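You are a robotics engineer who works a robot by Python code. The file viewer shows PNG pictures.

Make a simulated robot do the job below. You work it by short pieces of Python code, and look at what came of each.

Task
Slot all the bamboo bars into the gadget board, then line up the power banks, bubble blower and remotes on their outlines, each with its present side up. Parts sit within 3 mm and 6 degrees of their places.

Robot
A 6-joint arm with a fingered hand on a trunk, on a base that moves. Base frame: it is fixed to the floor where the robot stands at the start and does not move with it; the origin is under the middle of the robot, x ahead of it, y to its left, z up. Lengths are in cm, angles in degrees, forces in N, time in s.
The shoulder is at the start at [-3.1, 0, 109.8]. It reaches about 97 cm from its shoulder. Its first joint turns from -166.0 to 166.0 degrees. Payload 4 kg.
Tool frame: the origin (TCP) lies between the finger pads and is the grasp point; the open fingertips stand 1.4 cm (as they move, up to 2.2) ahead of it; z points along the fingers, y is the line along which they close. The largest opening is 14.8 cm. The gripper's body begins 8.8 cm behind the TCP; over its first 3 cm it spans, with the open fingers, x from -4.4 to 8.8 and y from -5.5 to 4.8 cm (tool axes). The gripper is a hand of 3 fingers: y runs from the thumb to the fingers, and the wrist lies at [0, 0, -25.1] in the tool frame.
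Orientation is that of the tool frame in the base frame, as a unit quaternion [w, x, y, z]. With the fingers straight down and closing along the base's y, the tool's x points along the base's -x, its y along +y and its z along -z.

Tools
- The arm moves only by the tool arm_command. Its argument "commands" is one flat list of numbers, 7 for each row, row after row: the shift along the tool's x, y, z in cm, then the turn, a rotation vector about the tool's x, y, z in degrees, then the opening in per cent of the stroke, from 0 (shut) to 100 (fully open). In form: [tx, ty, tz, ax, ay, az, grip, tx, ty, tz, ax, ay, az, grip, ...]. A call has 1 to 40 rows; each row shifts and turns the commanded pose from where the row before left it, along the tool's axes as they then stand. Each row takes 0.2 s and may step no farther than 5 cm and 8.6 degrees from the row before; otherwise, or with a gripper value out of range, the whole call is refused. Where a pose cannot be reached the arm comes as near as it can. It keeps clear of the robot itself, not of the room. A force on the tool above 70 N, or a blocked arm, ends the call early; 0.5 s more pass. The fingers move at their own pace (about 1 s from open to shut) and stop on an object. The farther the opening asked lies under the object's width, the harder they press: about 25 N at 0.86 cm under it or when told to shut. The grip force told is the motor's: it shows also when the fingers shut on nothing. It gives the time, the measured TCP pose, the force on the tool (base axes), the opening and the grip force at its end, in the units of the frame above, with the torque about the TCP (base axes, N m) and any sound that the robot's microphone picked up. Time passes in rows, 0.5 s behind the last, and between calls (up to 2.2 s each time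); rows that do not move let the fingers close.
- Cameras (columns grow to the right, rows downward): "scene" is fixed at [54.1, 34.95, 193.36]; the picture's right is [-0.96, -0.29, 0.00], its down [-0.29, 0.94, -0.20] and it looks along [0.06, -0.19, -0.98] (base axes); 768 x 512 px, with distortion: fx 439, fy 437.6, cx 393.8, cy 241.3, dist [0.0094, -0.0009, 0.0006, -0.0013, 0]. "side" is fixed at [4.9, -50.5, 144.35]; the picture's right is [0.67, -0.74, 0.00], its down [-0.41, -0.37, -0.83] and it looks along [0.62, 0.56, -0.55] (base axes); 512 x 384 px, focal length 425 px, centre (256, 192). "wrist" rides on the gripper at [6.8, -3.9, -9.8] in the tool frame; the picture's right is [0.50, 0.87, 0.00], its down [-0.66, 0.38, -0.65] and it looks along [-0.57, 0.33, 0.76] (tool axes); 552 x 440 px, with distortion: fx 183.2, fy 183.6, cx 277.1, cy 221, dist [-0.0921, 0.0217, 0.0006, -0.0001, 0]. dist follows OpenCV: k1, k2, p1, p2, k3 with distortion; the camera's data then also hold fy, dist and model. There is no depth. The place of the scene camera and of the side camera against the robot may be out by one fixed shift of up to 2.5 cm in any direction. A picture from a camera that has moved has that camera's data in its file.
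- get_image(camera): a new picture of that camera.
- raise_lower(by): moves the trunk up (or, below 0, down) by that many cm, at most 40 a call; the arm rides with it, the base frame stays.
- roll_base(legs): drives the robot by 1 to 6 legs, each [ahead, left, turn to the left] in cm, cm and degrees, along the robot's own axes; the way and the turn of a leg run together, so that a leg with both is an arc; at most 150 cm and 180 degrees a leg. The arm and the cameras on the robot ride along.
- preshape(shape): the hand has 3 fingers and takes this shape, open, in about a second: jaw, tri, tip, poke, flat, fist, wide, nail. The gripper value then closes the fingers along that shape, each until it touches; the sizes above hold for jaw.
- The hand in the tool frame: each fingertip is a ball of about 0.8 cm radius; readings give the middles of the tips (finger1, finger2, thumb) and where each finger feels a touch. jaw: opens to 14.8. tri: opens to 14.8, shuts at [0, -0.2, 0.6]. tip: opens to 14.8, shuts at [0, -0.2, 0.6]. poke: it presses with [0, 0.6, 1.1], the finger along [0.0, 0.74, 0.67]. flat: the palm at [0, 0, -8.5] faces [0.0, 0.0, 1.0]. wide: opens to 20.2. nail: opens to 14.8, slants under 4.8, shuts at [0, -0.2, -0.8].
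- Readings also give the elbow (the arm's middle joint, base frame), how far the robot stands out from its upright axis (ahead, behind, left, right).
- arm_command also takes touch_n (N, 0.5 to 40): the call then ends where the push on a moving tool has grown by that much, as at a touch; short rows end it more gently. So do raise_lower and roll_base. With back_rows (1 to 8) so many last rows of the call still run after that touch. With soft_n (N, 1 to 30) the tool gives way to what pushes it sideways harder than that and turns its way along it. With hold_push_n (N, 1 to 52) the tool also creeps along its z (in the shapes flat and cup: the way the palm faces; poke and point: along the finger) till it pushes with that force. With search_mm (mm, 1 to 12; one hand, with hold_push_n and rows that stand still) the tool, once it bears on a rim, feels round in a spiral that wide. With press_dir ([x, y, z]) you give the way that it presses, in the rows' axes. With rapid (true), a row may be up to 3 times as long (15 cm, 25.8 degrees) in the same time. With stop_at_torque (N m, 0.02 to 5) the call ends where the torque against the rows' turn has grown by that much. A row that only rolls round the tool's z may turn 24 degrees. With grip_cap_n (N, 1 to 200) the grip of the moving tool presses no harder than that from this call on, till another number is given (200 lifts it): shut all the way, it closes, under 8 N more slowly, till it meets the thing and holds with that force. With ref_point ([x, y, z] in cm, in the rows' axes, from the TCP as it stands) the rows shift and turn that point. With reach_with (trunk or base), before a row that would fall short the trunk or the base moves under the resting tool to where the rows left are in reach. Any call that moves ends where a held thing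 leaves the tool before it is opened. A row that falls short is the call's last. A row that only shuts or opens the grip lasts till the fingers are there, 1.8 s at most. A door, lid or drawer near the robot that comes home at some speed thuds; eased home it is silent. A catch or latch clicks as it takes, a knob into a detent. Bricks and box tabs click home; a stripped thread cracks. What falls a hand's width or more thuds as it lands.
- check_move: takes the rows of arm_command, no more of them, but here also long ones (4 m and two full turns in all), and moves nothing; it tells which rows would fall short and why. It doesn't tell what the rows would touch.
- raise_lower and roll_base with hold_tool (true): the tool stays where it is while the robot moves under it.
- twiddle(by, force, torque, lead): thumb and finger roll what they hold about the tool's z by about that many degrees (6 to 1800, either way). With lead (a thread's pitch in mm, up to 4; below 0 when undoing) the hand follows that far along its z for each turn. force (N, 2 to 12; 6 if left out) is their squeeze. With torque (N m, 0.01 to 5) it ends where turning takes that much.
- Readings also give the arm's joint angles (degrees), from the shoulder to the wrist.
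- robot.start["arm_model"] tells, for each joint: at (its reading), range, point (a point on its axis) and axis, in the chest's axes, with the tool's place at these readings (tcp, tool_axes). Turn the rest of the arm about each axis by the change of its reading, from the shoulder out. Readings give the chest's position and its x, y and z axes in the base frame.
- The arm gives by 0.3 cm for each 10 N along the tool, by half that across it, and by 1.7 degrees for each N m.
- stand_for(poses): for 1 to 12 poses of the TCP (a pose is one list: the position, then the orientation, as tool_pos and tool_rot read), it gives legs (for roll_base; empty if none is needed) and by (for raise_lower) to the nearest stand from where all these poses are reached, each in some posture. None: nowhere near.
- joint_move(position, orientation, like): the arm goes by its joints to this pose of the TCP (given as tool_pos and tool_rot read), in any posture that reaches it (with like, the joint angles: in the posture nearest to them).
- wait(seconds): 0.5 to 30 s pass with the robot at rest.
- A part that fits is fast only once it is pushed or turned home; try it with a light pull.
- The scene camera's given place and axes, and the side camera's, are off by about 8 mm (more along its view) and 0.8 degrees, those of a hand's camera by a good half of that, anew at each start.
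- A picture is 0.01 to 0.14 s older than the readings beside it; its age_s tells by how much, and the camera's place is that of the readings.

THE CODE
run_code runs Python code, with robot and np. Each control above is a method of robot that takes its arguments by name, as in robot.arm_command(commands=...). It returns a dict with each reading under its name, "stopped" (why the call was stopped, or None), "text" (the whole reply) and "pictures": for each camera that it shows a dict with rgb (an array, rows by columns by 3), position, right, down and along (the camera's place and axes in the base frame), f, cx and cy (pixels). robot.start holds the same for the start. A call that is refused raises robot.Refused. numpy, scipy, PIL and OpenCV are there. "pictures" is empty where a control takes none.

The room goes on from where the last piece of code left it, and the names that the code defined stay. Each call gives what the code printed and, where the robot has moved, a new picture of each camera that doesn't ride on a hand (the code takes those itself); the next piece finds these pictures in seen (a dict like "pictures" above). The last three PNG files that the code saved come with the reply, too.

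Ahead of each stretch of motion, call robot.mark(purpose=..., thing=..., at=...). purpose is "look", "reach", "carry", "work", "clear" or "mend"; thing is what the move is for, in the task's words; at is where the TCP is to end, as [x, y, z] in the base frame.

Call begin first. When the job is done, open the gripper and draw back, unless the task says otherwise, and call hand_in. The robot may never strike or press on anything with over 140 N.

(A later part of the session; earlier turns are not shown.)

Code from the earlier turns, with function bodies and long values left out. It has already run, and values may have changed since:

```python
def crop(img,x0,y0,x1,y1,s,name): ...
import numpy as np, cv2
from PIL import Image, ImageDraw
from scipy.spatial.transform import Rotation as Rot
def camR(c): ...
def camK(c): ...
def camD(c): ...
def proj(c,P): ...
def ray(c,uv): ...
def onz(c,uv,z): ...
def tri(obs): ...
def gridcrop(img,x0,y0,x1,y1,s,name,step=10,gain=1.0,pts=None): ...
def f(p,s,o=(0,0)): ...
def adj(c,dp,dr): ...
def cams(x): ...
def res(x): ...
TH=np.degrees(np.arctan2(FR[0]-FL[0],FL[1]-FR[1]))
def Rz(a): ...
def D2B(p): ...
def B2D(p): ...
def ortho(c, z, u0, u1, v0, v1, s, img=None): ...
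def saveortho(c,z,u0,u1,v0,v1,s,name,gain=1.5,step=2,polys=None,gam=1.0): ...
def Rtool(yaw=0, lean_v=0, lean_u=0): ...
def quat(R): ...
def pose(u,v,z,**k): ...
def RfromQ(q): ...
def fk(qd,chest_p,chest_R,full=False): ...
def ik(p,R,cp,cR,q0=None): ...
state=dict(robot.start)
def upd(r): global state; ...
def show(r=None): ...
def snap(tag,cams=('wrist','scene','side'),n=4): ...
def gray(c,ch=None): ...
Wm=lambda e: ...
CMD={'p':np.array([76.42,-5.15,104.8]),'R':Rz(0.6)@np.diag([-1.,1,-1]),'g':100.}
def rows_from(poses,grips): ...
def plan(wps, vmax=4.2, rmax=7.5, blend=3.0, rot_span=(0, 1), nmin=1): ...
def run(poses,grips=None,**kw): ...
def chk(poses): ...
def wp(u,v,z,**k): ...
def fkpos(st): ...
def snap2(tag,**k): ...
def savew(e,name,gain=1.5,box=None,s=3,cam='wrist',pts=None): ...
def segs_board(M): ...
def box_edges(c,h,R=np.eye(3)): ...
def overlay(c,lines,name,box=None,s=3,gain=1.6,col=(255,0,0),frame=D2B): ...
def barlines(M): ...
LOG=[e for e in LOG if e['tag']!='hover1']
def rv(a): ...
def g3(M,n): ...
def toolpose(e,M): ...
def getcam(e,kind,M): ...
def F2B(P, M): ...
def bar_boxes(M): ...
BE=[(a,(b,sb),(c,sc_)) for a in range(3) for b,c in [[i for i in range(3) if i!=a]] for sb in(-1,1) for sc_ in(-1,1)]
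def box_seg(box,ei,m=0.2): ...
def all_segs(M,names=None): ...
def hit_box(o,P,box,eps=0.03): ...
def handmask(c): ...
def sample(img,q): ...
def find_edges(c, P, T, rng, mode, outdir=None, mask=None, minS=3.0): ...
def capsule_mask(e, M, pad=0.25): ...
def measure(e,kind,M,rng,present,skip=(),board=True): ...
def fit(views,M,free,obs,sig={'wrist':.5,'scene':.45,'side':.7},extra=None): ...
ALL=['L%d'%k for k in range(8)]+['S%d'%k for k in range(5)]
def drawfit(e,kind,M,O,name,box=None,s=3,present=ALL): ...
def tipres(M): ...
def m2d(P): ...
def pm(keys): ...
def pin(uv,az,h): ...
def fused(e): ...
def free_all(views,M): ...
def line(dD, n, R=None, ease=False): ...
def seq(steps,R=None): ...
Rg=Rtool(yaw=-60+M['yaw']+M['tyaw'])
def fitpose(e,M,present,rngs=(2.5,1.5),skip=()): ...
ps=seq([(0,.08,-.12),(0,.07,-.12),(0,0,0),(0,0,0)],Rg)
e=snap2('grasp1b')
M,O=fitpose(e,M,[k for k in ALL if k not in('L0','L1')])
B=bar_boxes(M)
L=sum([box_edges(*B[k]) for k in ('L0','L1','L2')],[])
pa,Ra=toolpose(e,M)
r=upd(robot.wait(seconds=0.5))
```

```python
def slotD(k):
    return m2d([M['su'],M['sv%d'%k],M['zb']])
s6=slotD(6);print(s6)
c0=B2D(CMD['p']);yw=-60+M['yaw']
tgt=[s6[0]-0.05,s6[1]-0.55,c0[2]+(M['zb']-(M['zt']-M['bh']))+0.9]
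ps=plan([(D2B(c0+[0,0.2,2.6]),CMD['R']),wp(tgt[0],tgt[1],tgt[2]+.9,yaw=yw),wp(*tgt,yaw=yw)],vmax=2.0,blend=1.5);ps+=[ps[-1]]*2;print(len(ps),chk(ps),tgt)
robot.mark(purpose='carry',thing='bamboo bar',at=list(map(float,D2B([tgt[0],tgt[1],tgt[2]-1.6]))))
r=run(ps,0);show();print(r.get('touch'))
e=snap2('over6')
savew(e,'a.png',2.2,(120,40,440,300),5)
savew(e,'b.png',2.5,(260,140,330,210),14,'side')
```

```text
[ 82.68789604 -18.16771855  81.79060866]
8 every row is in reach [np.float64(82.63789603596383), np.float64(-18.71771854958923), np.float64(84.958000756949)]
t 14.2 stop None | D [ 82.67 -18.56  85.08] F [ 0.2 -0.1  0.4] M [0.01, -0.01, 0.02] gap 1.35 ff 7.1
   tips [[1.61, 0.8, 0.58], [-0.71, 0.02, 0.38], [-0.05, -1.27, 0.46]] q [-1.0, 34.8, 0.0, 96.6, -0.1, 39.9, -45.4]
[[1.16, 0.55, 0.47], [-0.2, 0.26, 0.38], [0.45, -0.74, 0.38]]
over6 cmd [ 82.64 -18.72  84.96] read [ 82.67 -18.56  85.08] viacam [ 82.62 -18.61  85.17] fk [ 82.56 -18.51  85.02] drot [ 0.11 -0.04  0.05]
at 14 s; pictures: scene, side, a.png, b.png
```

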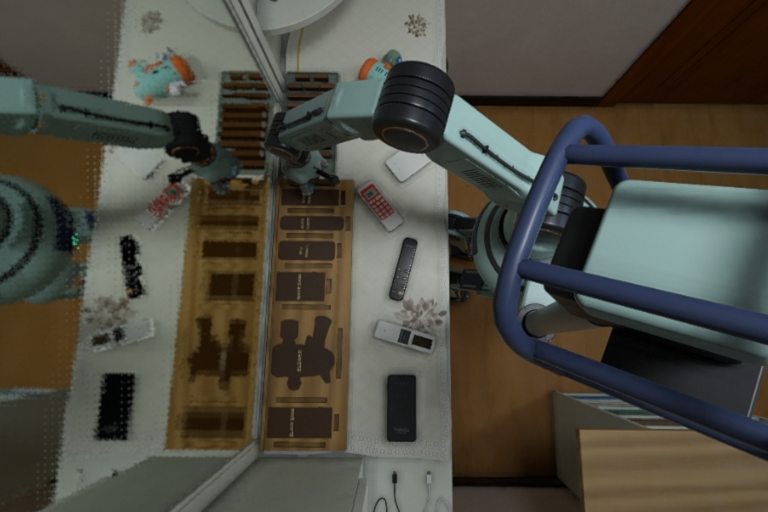

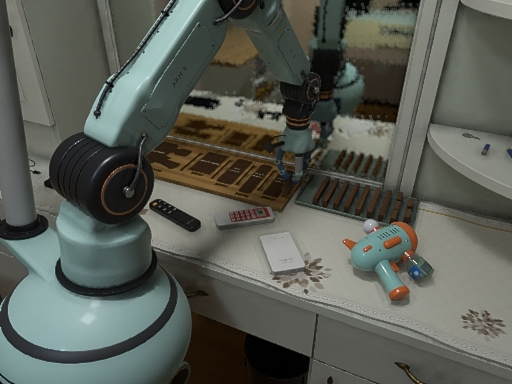

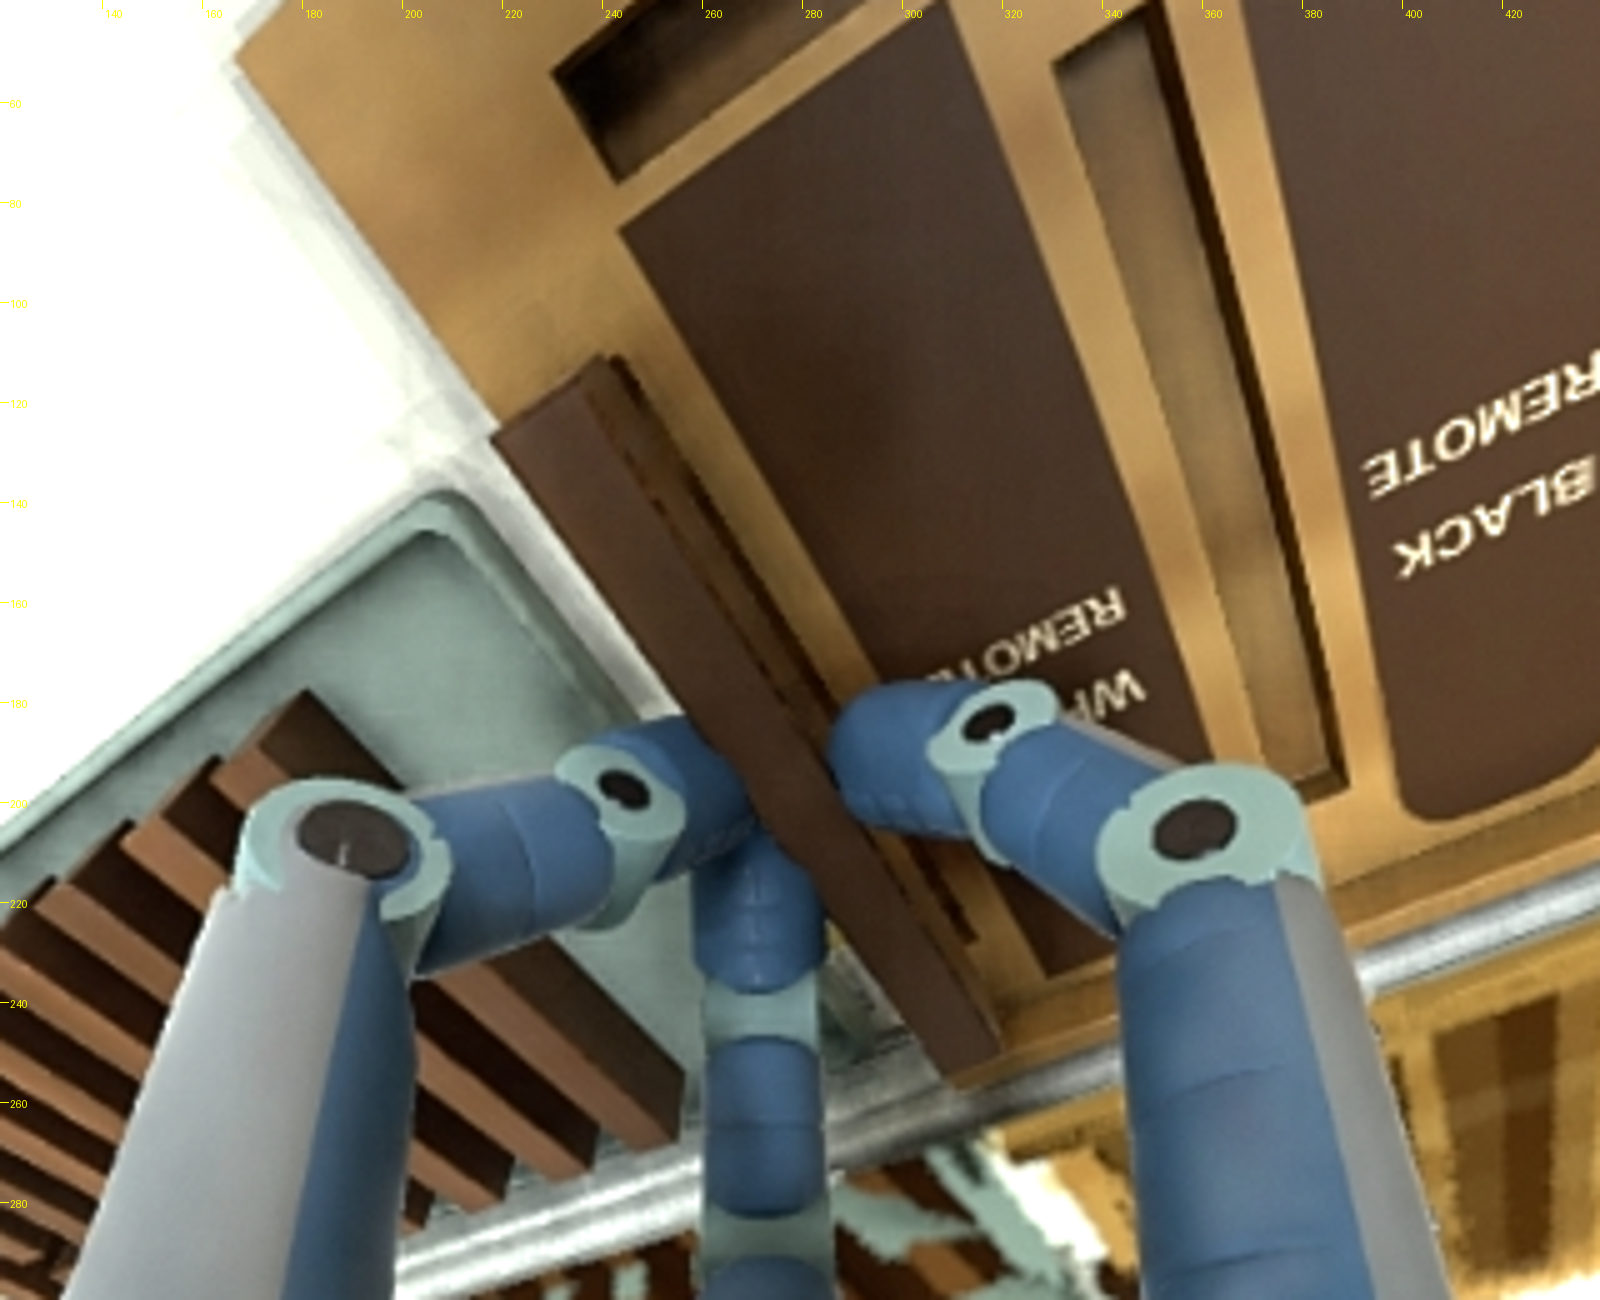

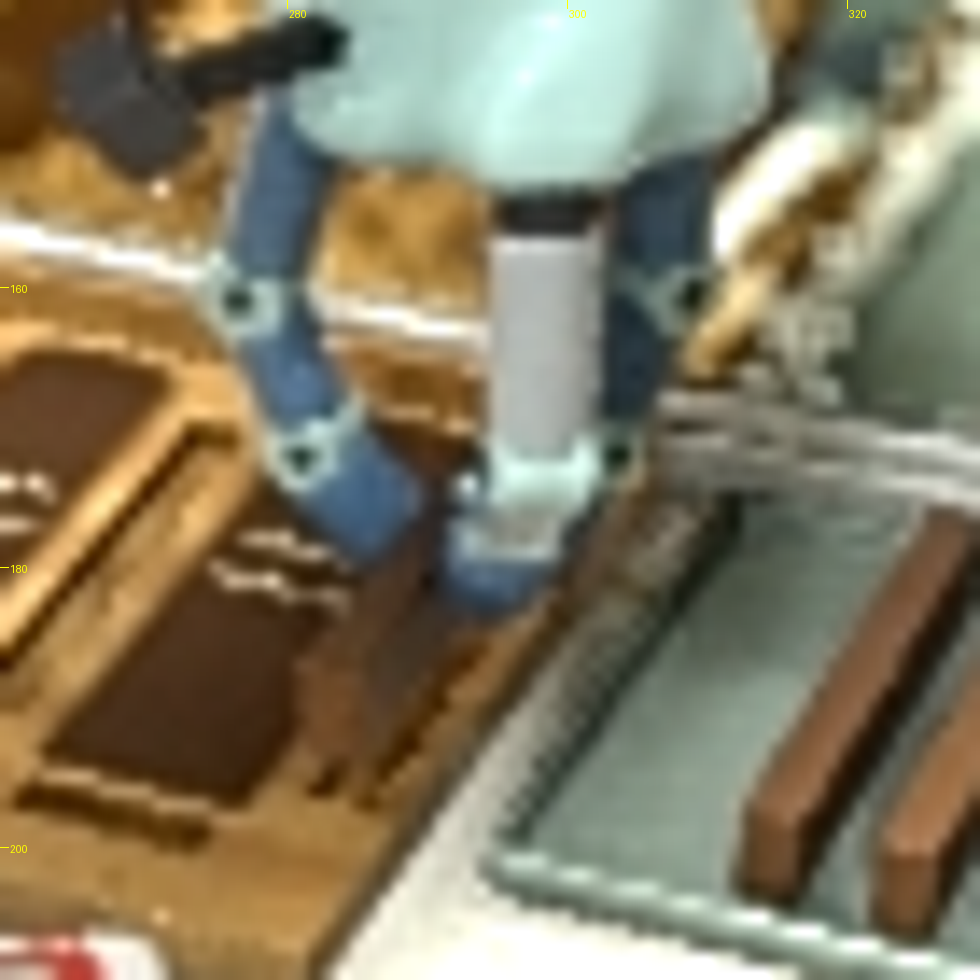

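```python
_bb=bar_boxes
EXTRA={}  # name -> (centre, half, R) of bars already seated (model frame)
def bar_boxes(M):
    B=_bb(M);B.update(EXTRA)
    if 'Hx' in M: B['H']=(g3(M,'H'),np.array([M['HL'],M['bw'],M['bh']])/2,Rz(M['Hyaw0'])@rv(g3(M,'Hr')))
    return B
def B2F(P,M):
    c=np.array([82.,14,0]);return (B2D(P)-c)@Rz(M['yaw'])+c
def RB2F(R,M): return Rz(-M['yaw'])@Rz(-TH)@R
def meas_only(e,kind,M,rng,name,occl=()):
    return [o for o in measure(e,kind,M,rng,[name]+list(occl),board=False) if o[0].startswith(name+'.')]
def fitheld(e,M,c0,R0_,L,yaw0,rngs=(4,2.5,1.5,1.2),sig=(.3,.3,.12,2.,1.5,3.),side=True,minS=None):
    M=dict(M);M['HL']=L;M['Hyaw0']=yaw0;r0=np.degrees(Rot.from_matrix(Rz(-yaw0)@R0_).as_rotvec());F={}
    for i,a in enumerate('xyz'): M['H'+a]=c0[i];M['Hr'+a]=r0[i];F['H'+a]=(c0[i],sig[i]);F['Hr'+a]=(r0[i],sig[3+i])
    for rng in rngs:
        O=meas_only(e,'wrist',M,rng,'H');M,st,s_=fit([(e,'wrist')],M,F,[O])
    print(' held',st,'c',np.round(g3(M,'H'),3),'roll,pitch,yaw',np.round(g3(M,'Hr'),2),'sd',np.round([s_['H'+a] for a in 'xyz']+[s_['Hr'+a] for a in 'xyz'],2),[(o[0],len(o[1])) for o in O])
    return M,O
def showheld(e,M,O,name,box=(190,90,350,270),s=8,slot=None,gain=2.6):
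    c=getcam(e,'wrist',M);L=box_edges(*bar_boxes(M)['H']);im=overlay(c,L,None,box,s,gain=gain,frame=lambda P:F2B(P,M));d=ImageDraw.Draw(im)
    for o in O:
        for q in (o[2]-box[:2]+.5)*s-.5: d.ellipse([q[0]-1.5,q[1]-1.5,q[0]+1.5,q[1]+1.5],fill=(0,255,0))
    raw=Image.fromarray(np.clip(c['rgb'][box[1]:box[3],box[0]:box[2]]*gain,0,255).astype(np.uint8)).resize(im.size,Image.BICUBIC)
    o=Image.new('RGB',(im.size[0]*2,im.size[1]));o.paste(im,(0,0));o.paste(raw,(im.size[0],0));o.save(name)
e=LOG[-1];eg=LOG[-2]
present=[k for k in ALL if k not in('L0','L1')]
M,O=fitpose(e,M,present,skip=('s6',))
pg,Rg_=toolpose(eg,M);pa,Ra=toolpose(e,M)
cb=F2B([M['bu']-.15,M['bv']+.33,M['zt']-M['bh']/2],M);cb=pa+Ra@(Rg_.T@(cb-pg))
MH,OH=fitheld(e,M,B2F(cb,M),np.eye(3),M['bL'],0)
print('slot',M['su'],M['sv6'],M['zb'])
showheld(e,MH,OH,'a.png',s=6,box=(200,95,340,270))
overlay(getcam(LOG[1],'side',M)|{'rgb':e['side']['rgb']},box_edges(*bar_boxes(MH)['H']),'b.png',(265,160,325,205),18,gain=2.8,frame=lambda P:F2B(P,M))
```

```text
pose over6 [(454, 0.16)] actual-cmd [-0.032  0.11   0.092] rot [0.04 0.11 0.1 ] sd [0.01 0.03 0.01 0.09 0.01 0.03]
 held [(50, 0.45)] c [ 82.474 -17.99   83.869] roll,pitch,yaw [ 0.83  0.45 -1.18] sd [0.17 0.03 0.1  0.81 1.21 0.38] [('H.1', 16), ('H.2', 12), ('H.3', 15), ('H.7', 3), ('H.11', 4)]
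slot 82.55636531105337 -18.170262281842497 81.79060866456759
at 14 s; pictures: a.png, b.png
```

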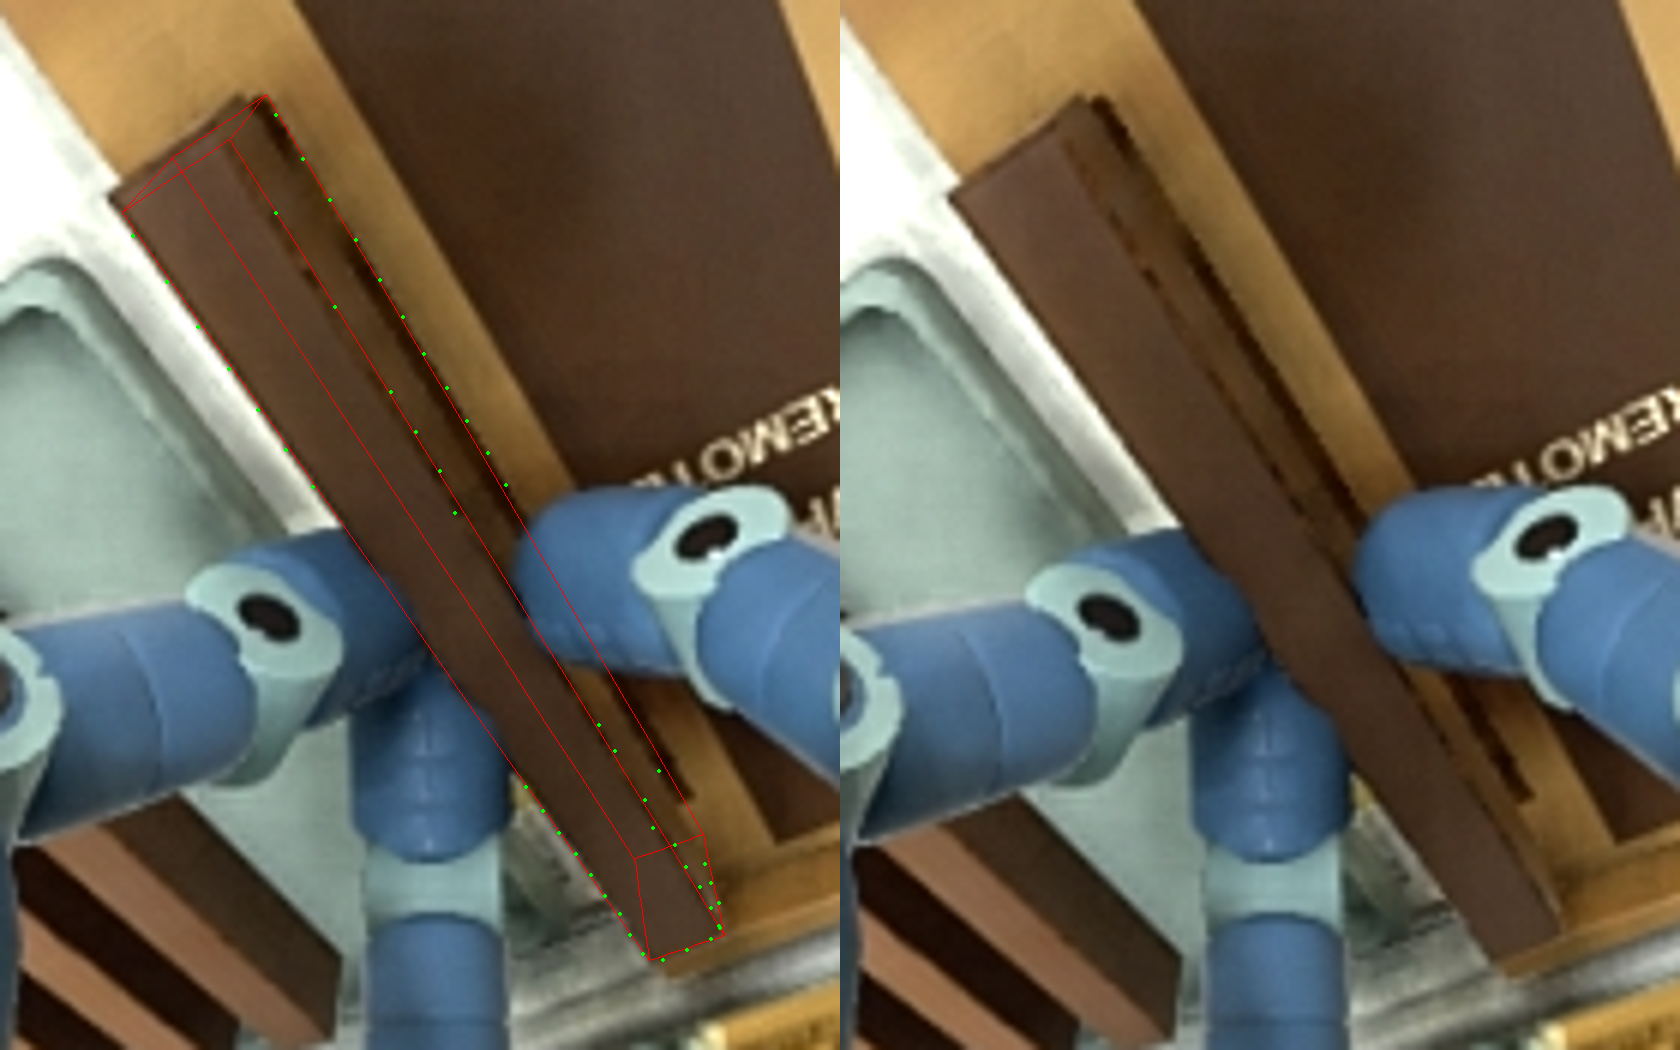

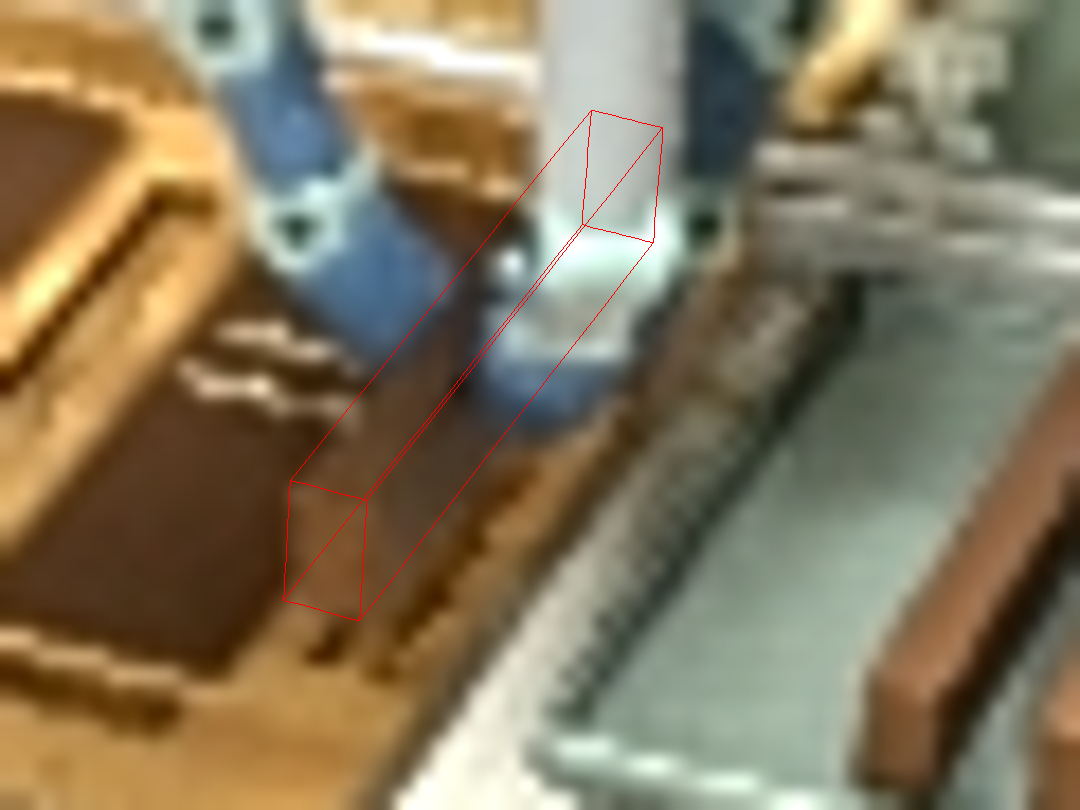

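```python
def held_measure(c,M,rng,mask,minS=2.0,avoid=None):
    b=bar_boxes(M)['H'];oD=B2F(c['position'],M);O=[]
    for ei,(a,(f1,s1),(f2,s2)) in enumerate(BE):
        loc=(oD-b[0])@b[2];v1=s1*loc[f1]-b[1][f1];v2=s2*loc[f2]-b[1][f2]
        if v1<=0 and v2<=0: continue
        A,Bp=box_seg(b,ei,.15);dist=np.linalg.norm(oD-(A+Bp)/2)
        thin=(v1>0 and v1/dist*2*b[1][f2]*c['f']/dist<2.5) or (v2>0 and v2/dist*2*b[1][f1]*c['f']/dist<2.5)
        if thin and v1>0 and v2>0: continue
        qa=proj(c,F2B(np.array([A,Bp]),M));n=int(np.clip(np.linalg.norm(qa[0]-qa[1])/2,2,40));t=np.linspace(0,1,n);P=A+t[:,None]*(Bp-A)
        ok,q,nn,st=find_edges(c,F2B(P,M),D2B((Bp-A)/np.linalg.norm(Bp-A)),rng,'rgb',None,mask,minS)
        if avoid is not None and (v1<=0 or v2<=0): ok&=~avoid[q[:,1].round().astype(int).clip(0,avoid.shape[0]-1),q[:,0].round().astype(int).clip(0,avoid.shape[1]-1)]
        if ok.any(): O.append(('H.%d'%ei,t[ok],q[ok],nn[ok]))
    return O
def bg_edges(c,M):
    m=np.zeros(c['rgb'].shape[:2],np.uint8)
    for s in segs_board(M):
        P=F2B(np.linspace(s[1],s[2],30),M);Q=(P-c['position'])@camR(c).T;ok=(Q[:,2]>1)&(np.hypot(Q[:,0],Q[:,1])<2.2*Q[:,2])
        if ok.sum()>1: cv2.polylines(m,[(proj(c,P[ok])*16).astype(np.int32)],False,1,2,cv2.LINE_8,4)
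    return m>0
def fitheld(e,M,c0,R0_,L,yaw0,rngs=(3,2,1.3,1.2),sig=(.3,.3,.15,2.5,1.5,3.),corners=None,avoid=True,prior=None):
    M=dict(M);M['HL']=L;M['Hyaw0']=yaw0;r0=np.degrees(Rot.from_matrix(Rz(-yaw0)@R0_).as_rotvec());F={}
    for i,a in enumerate('xyz'): M['H'+a]=c0[i];M['Hr'+a]=r0[i];F['H'+a]=(c0[i],sig[i]);F['Hr'+a]=(r0[i],sig[3+i])
    c=getcam(e,'wrist',M);a_=c['rgb'];mask=cv2.dilate(((a_[...,2]>a_[...,0]*1.2+2)&(a_[...,2]>15)).astype(np.uint8),np.ones((5,5),np.uint8))>0
    mask|=capsule_mask(e,M,-0.25);av=bg_edges(c,M) if avoid else None
    ex=None
    if corners:
        def ex(M2):
            cc,h,R=bar_boxes(M2)['H'];return np.concatenate([(proj(c,F2B(cc+R@(h*np.array(sg)),M2))-uv)/0.8 for sg,uv in corners])
        M,st,s_=fit([],M,F,[],extra=ex);print(np.round(ex(M),1))
    for rng in rngs:
        O=held_measure(c,M,rng,mask,avoid=av);M,st,s_=fit([(e,'wrist')],M,F,[O],extra=ex)
    print(' held',st,'c',np.round(g3(M,'H'),3),'roll,pitch,yaw',np.round(g3(M,'Hr'),2),'sd',np.round([s_['H'+a] for a in 'xyz']+[s_['Hr'+a] for a in 'xyz'],2),[(o[0],len(o[1])) for o in O])
    return M,O
cor=[((-1,-1,1),(217.7,126.7)),((-1,1,-1),(240.2,110.2)),((1,-1,1),(307.8,254.8)),((1,1,1),(319.8,250.3))]
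print(B2F(cb,M))
MH,OH=fitheld(e,M,B2F(cb,M),np.eye(3),M['bL'],0,rngs=(1.5,1.2,1.2),corners=cor,sig=(.3,.3,.3,4,3,3))
showheld(e,MH,OH,'a.png',s=6,box=(200,95,340,270))
overlay(getcam(LOG[1],'side',M)|{'rgb':e['side']['rgb']},box_edges(*bar_boxes(MH)['H']),'b.png',(265,160,325,205),18,gain=2.8,frame=lambda P:F2B(P,M))
```

```text
[ 82.34251496 -17.95452389  83.76192793]
[-0.3  0.2  0.3 -0.2 -0.3  0.2  0.3 -0.3]
 held [(99, 0.2)] c [ 82.316 -18.081  83.83 ] roll,pitch,yaw [-3.83 -1.55 -0.41] sd [0.01 0.02 0.06 0.6  0.67 0.21] [('H.1', 27), ('H.2', 27), ('H.3', 26), ('H.4', 4), ('H.7', 5), ('H.8', 4), ('H.11', 6)]
at 14 s; pictures: a.png, b.png
```

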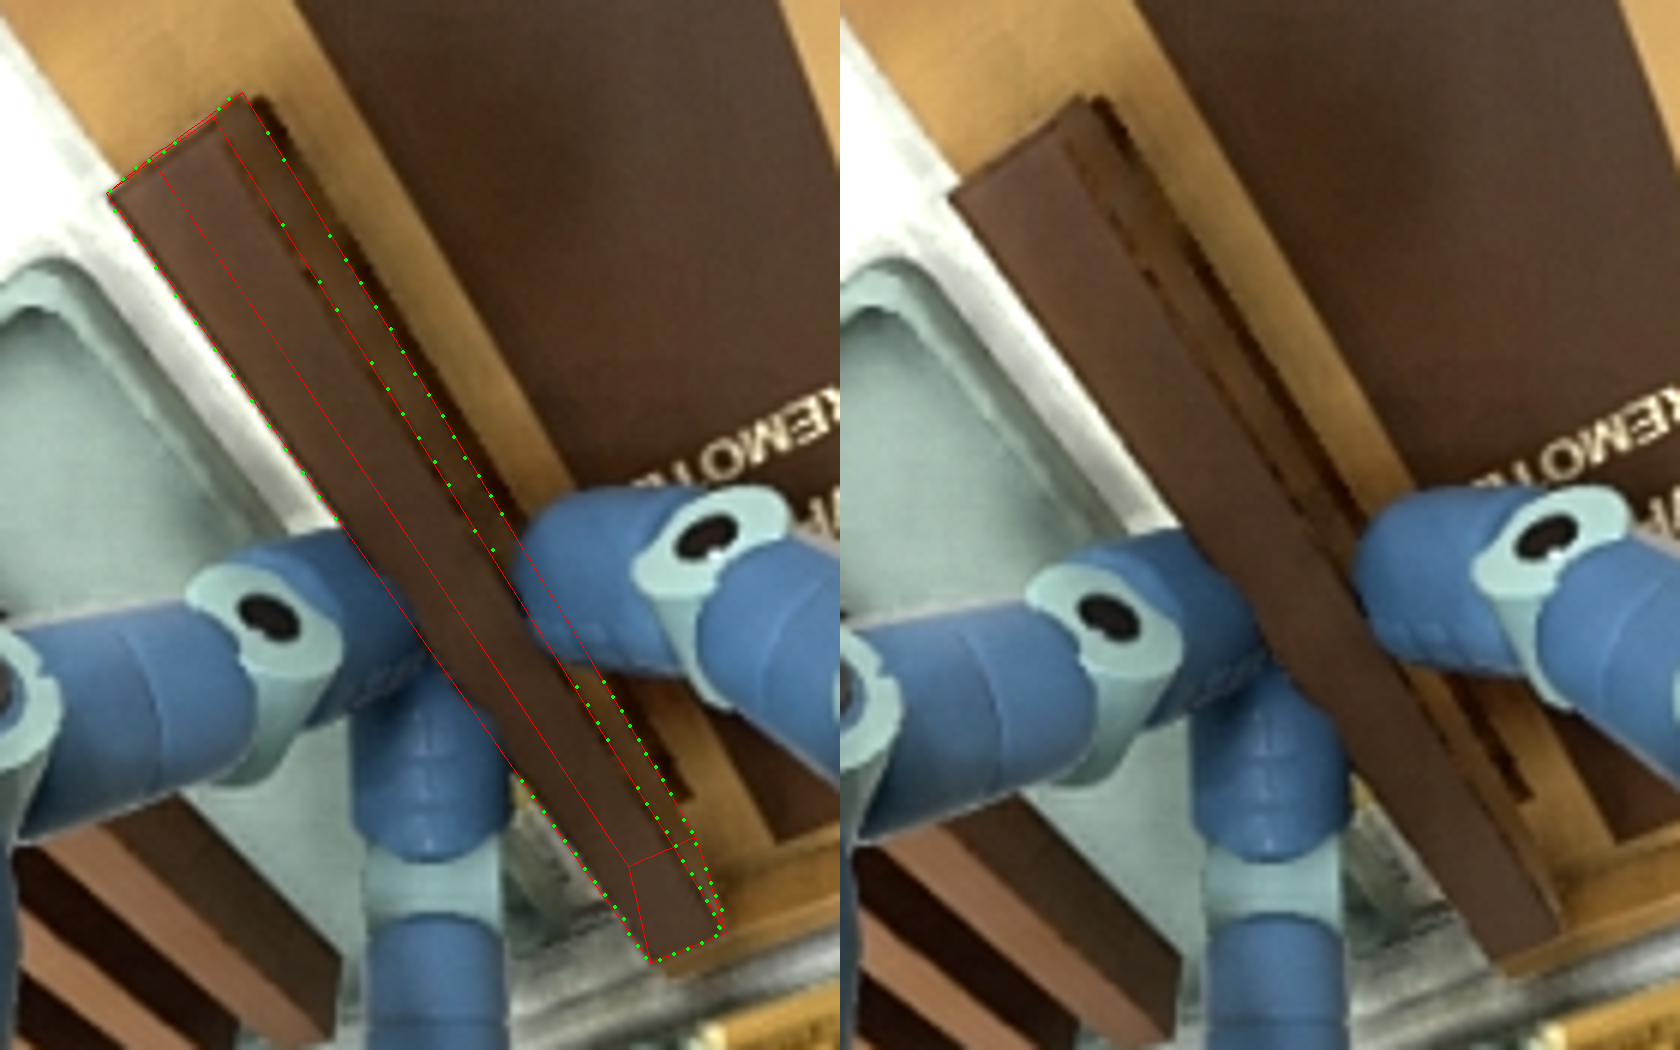

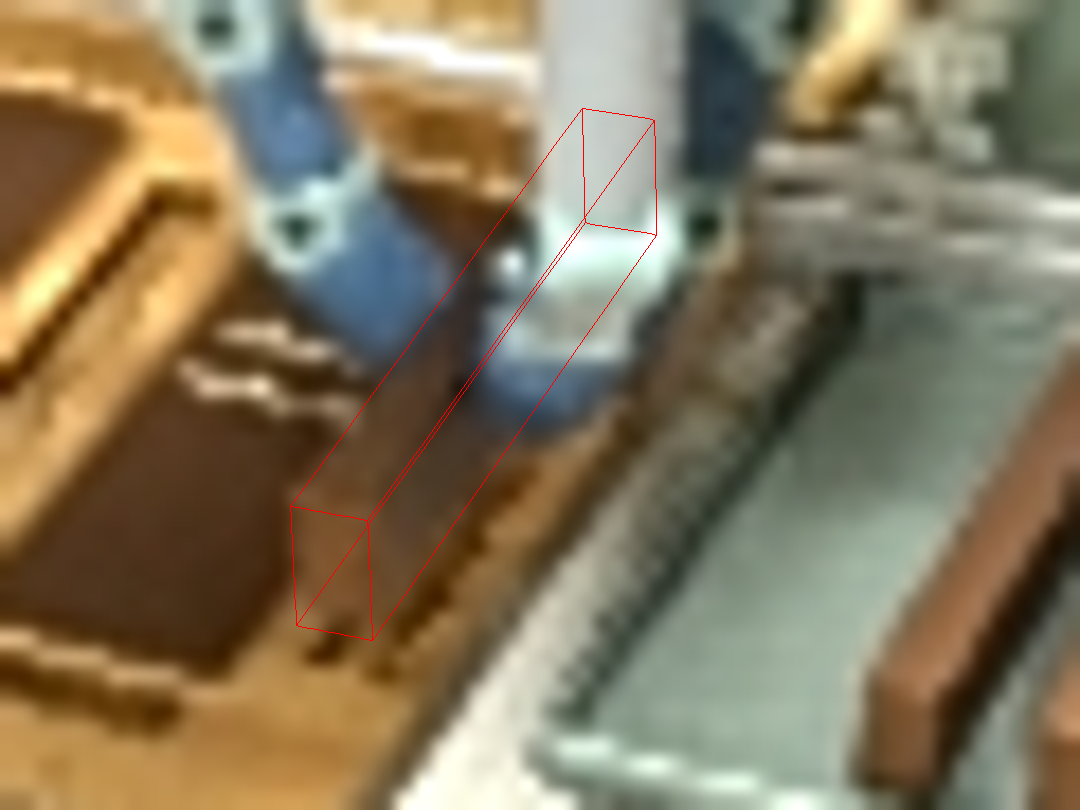

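```python
def held_world(MH):
    c,h,R=bar_boxes(MH)['H'];return F2B(c,MH),Rz(TH+MH['yaw'])@R
def goal_for(cw,Rw,c_des,R_des):
    # commanded tool pose that takes the held thing from (cw,Rw) to the wanted pose (base frame)
    dR=R_des@Rw.T;return c_des+dR@(CMD['p']-cw),dR@CMD['R']
def slot_pose(name,h):
    if name[0]=='s': c=[M['su'],M['sv'+name[1]]];y=0
    else: c=[M['fu'+name[1]],M['fv'+name[1]]];y=None
    return F2B([c[0],c[1],M['zb']+h+M['bh']/2],M)
MH,OH=fitheld(e,M,B2F(cb,M),np.eye(3),M['bL'],0,rngs=(1.5,1.2,1.2),corners=cor,sig=(.3,.3,.2,4,.8,3))
cw,Rw=held_world(MH)
g=goal_for(cw,Rw,slot_pose('s6',0.3),Rz(TH+M['yaw']))
pa,Ra=toolpose(e,M);HB=(Ra.T@(cw-pa),Ra.T@Rw);print('in hand',HB[0])
ps=plan([g],vmax=.6,rmax=2.5);ps+=[ps[-1]]*2
r=run(ps,0);show();print(r.get('touch'))
e=snap2('over6b')
M,O=fitpose(e,M,present,skip=('s6',))
pa,Ra=toolpose(e,M)
MH,OH=fitheld(e,M,B2F(pa+Ra@HB[0],M),RB2F(Ra@HB[1],M),M['bL'],0,rngs=(1.5,1.2,1.2),sig=(.1,.1,.1,1,.8,1))
print('slot',M['su'],M['sv6'],M['zb']+M['bh']/2+.3)
showheld(e,MH,OH,'a.png',s=6,box=(200,95,340,270))
overlay(getcam(LOG[1],'side',M)|{'rgb':e['side']['rgb']},box_edges(*bar_boxes(MH)['H']),'b.png',(265,160,325,205),18,gain=2.8,frame=lambda P:F2B(P,M))
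```

```text
[-0.   0.7  0.2 -0.6 -0.4  0.2  0.2 -0.5]
 held [(98, 0.17)] c [ 82.315 -18.064  83.889] roll,pitch,yaw [-3.97 -0.87 -0.57] sd [0.01 0.02 0.05 0.59 0.53 0.18] [('H.1', 26), ('H.2', 27), ('H.3', 26), ('H.4', 4), ('H.7', 5), ('H.8', 4), ('H.11', 6)]
in hand [0.54891451 0.1386166  1.162203  ]
t 15.3 stop None | D [ 82.82 -18.81  84.19] F [ 0.7 -0.6 -0.3] M [-0.01, 0.0, 0.03] gap 1.35 ff 7.3
   tips [[1.55, 0.88, 0.6], [-0.67, -0.05, 0.39], [-0.05, -1.27, 0.46]] q [0.7, 37.1, 0.0, 93.6, 5.5, 42.5, -51.8]
[[1.06, 0.6, 0.48], [-0.25, 0.18, 0.36], [0.28, -0.82, 0.37]]
over6b cmd [ 82.9  -18.89  84.14] read [ 82.82 -18.81  84.19] viacam [ 82.94 -18.67  84.04] fk [ 83.05 -18.69  84.22] drot [ 0.09  0.03 -0.06]
 pose over6b [(484, 0.17)] actual-cmd [0.075 0.08  0.021] rot [0.07 0.08 0.  ] sd [0.01 0.03 0.01 0.08 0.01 0.03]
 held [(99, 0.28)] c [ 82.651 -18.255  83.133] roll,pitch,yaw [-0.11 -0.03 -1.25] sd [0.01 0.02 0.05 0.61 0.59 0.19] [('H.1', 26), ('H.2', 18), ('H.3', 34), ('H.4', 7), ('H.7', 5), ('H.8', 2), ('H.11', 7)]
slot 82.55636531105337 -18.170262281842497 83.1237361884201
at 15 s; pictures: scene, side, a.png, b.png
```

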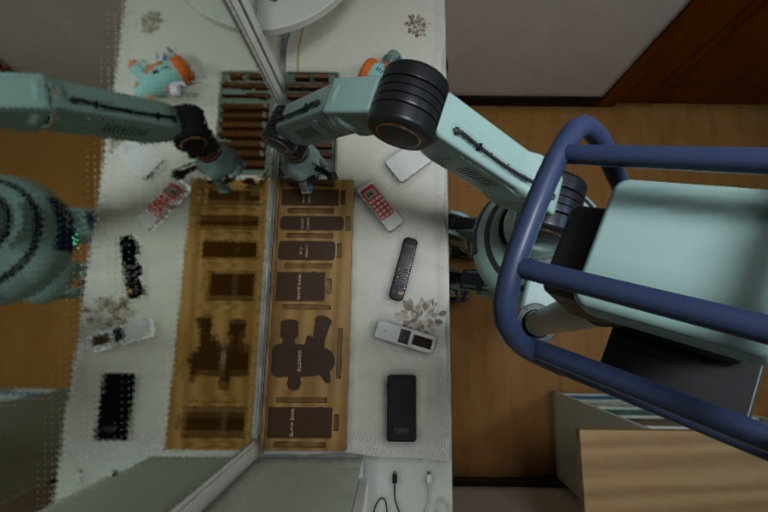

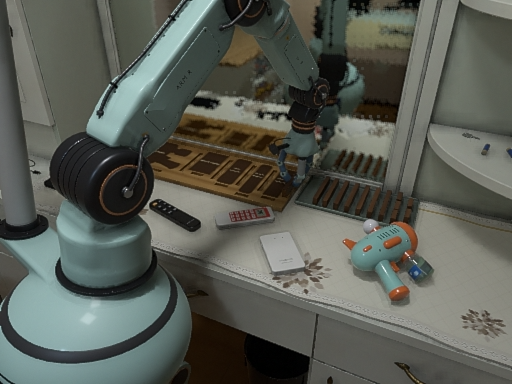

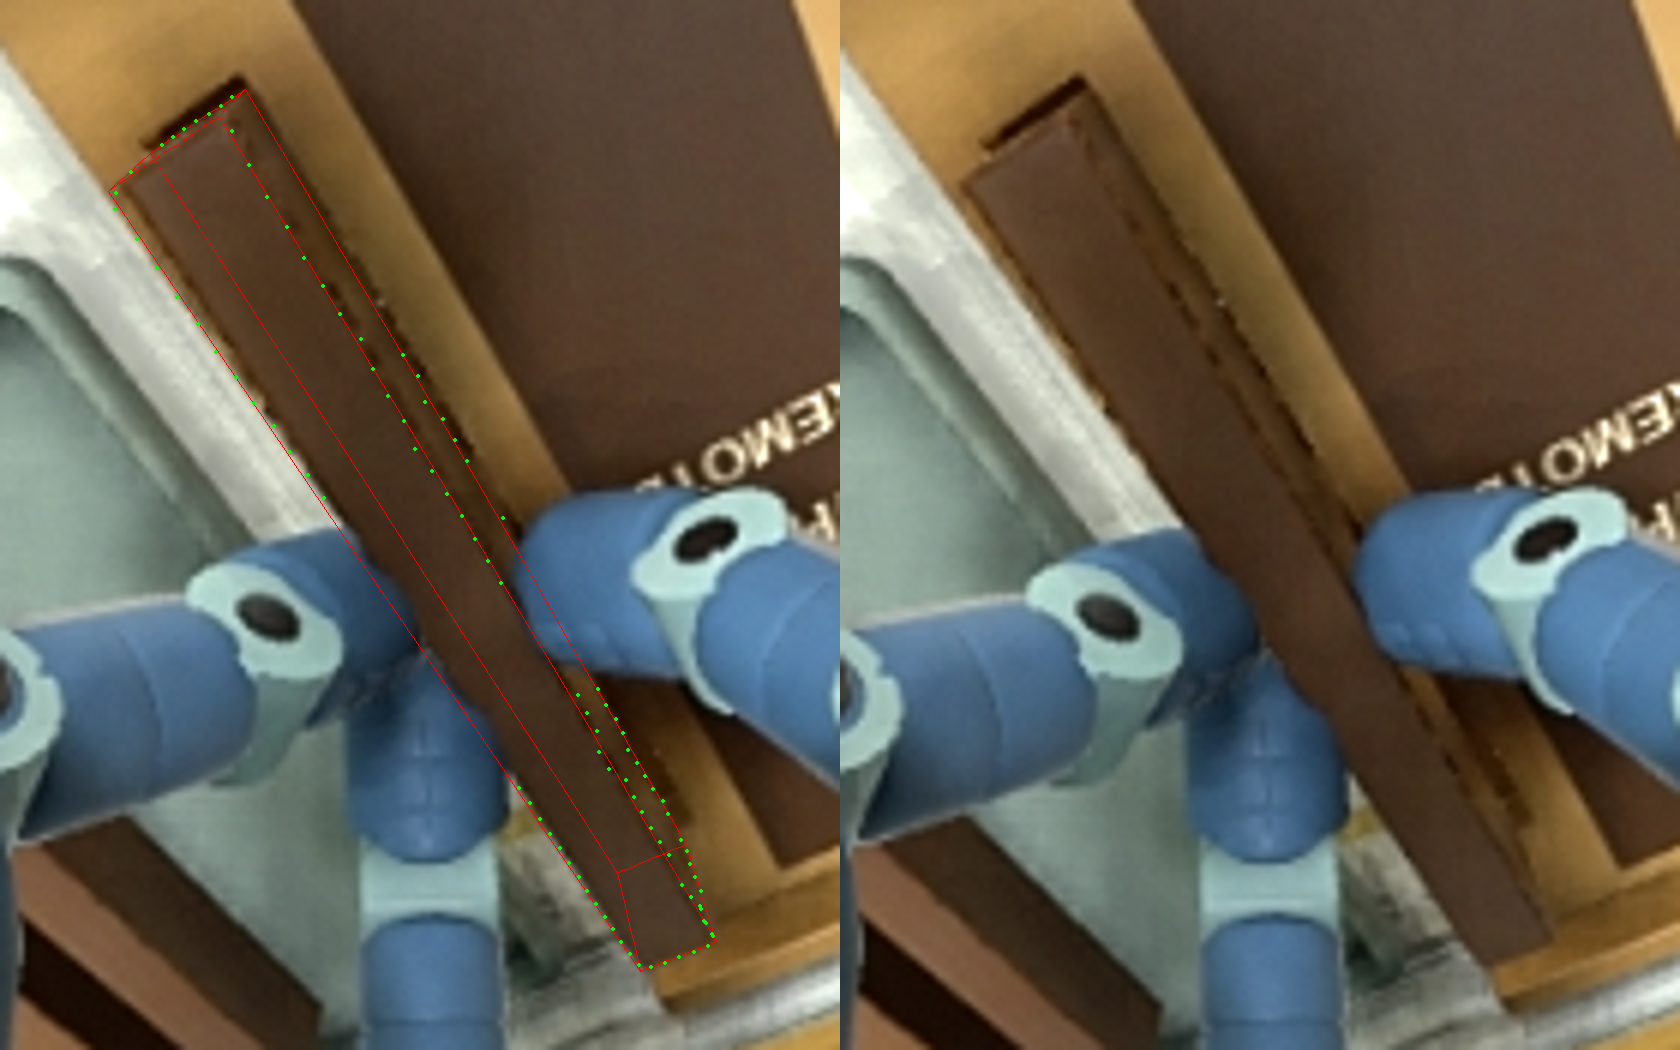

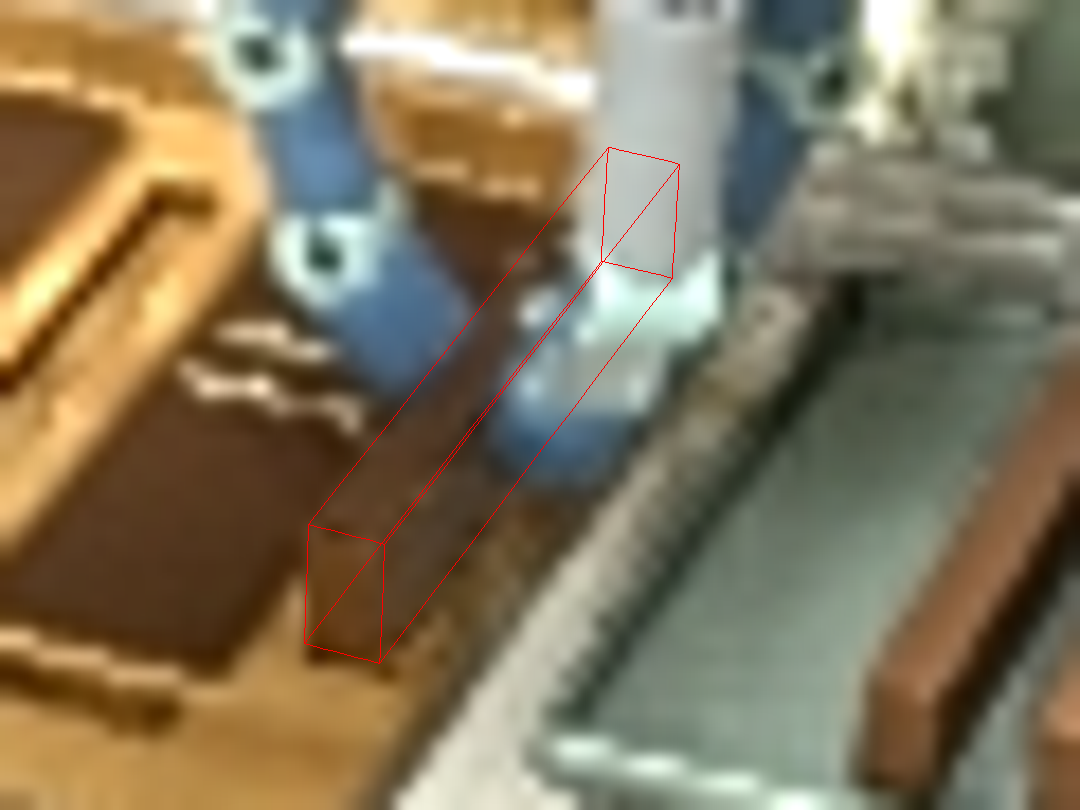

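```python
cor=[((-1,-1,1),(219.8,125.7)),((-1,1,-1),(241.7,110.8)),((1,-1,1),(306.5,256.2)),((1,1,1),(318.3,251.7))]
MH,OH=fitheld(e,M,B2F(pa+Ra@HB[0],M),RB2F(Ra@HB[1],M),M['bL'],0,rngs=(1.0,1.0),corners=cor,sig=(.2,.2,.06,2,.8,3))
showheld(e,MH,OH,'a.png',s=6,box=(200,95,340,270))
r=upd(robot.wait(seconds=0.6));show()
e5=snap2('over6c',cams=('wrist',))
d=np.abs(e5['wrist']['rgb']-e['wrist']['rgb']).mean(2)
Image.fromarray(np.clip(d[95:270,200:340]*10,0,255).astype(np.uint8)).resize((840,1050)).save('b.png')
M,O=fitpose(e5,M,present,skip=('s6',))
cw,Rw=held_world(MH)
MH,OH=fitheld(e5,M,B2F(cw,M),RB2F(Rw,M),M['bL'],0,rngs=(1.0,1.0),sig=(.2,.2,.06,2,.8,3))
showheld(e5,MH,OH,'c.png',s=6,box=(200,95,340,270))
```

```text
[-0.1  0.7  0.2 -0.8 -0.4  0.4  0.4 -0.3]
 held [(75, 0.14)] c [ 82.714 -18.236  83.049] roll,pitch,yaw [-1.11 -0.42 -1.68] sd [0.03 0.01 0.05 0.62 0.49 0.16] [('H.1', 24), ('H.2', 12), ('H.3', 27), ('H.7', 5), ('H.11', 7)]
t 15.9 stop None | D [ 82.82 -18.81  84.2 ] F [-0.6  0.5  0.3] M [-0.04, 0.02, 0.02] gap 1.35 ff 7.4
   tips [[1.52, 0.8, 0.58], [-0.67, -0.05, 0.39], [-0.05, -1.27, 0.46]] q [0.7, 37.1, 0.0, 93.7, 5.5, 42.5, -51.8]
over6c cmd [ 82.9  -18.89  84.14] read [ 82.82 -18.81  84.2 ] viacam [ 82.93 -18.67  84.05] fk [ 82.96 -18.66  84.17] drot [ 0.09  0.03 -0.06]
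 pose over6c [(479, 0.16)] actual-cmd [0.062 0.089 0.031] rot [0.06 0.06 0.  ] sd [0.01 0.03 0.01 0.08 0.01 0.03]
 held [(79, 0.17)] c [ 82.677 -18.224  83.055] roll,pitch,yaw [-1.21 -0.58 -0.93] sd [0.02 0.01 0.04 0.65 0.53 0.18] [('H.1', 22), ('H.2', 13), ('H.3', 31), ('H.4', 3), ('H.7', 5), ('H.8', 1), ('H.11', 4)]
at 16 s; pictures: scene, side, a.png, b.png, c.png
```

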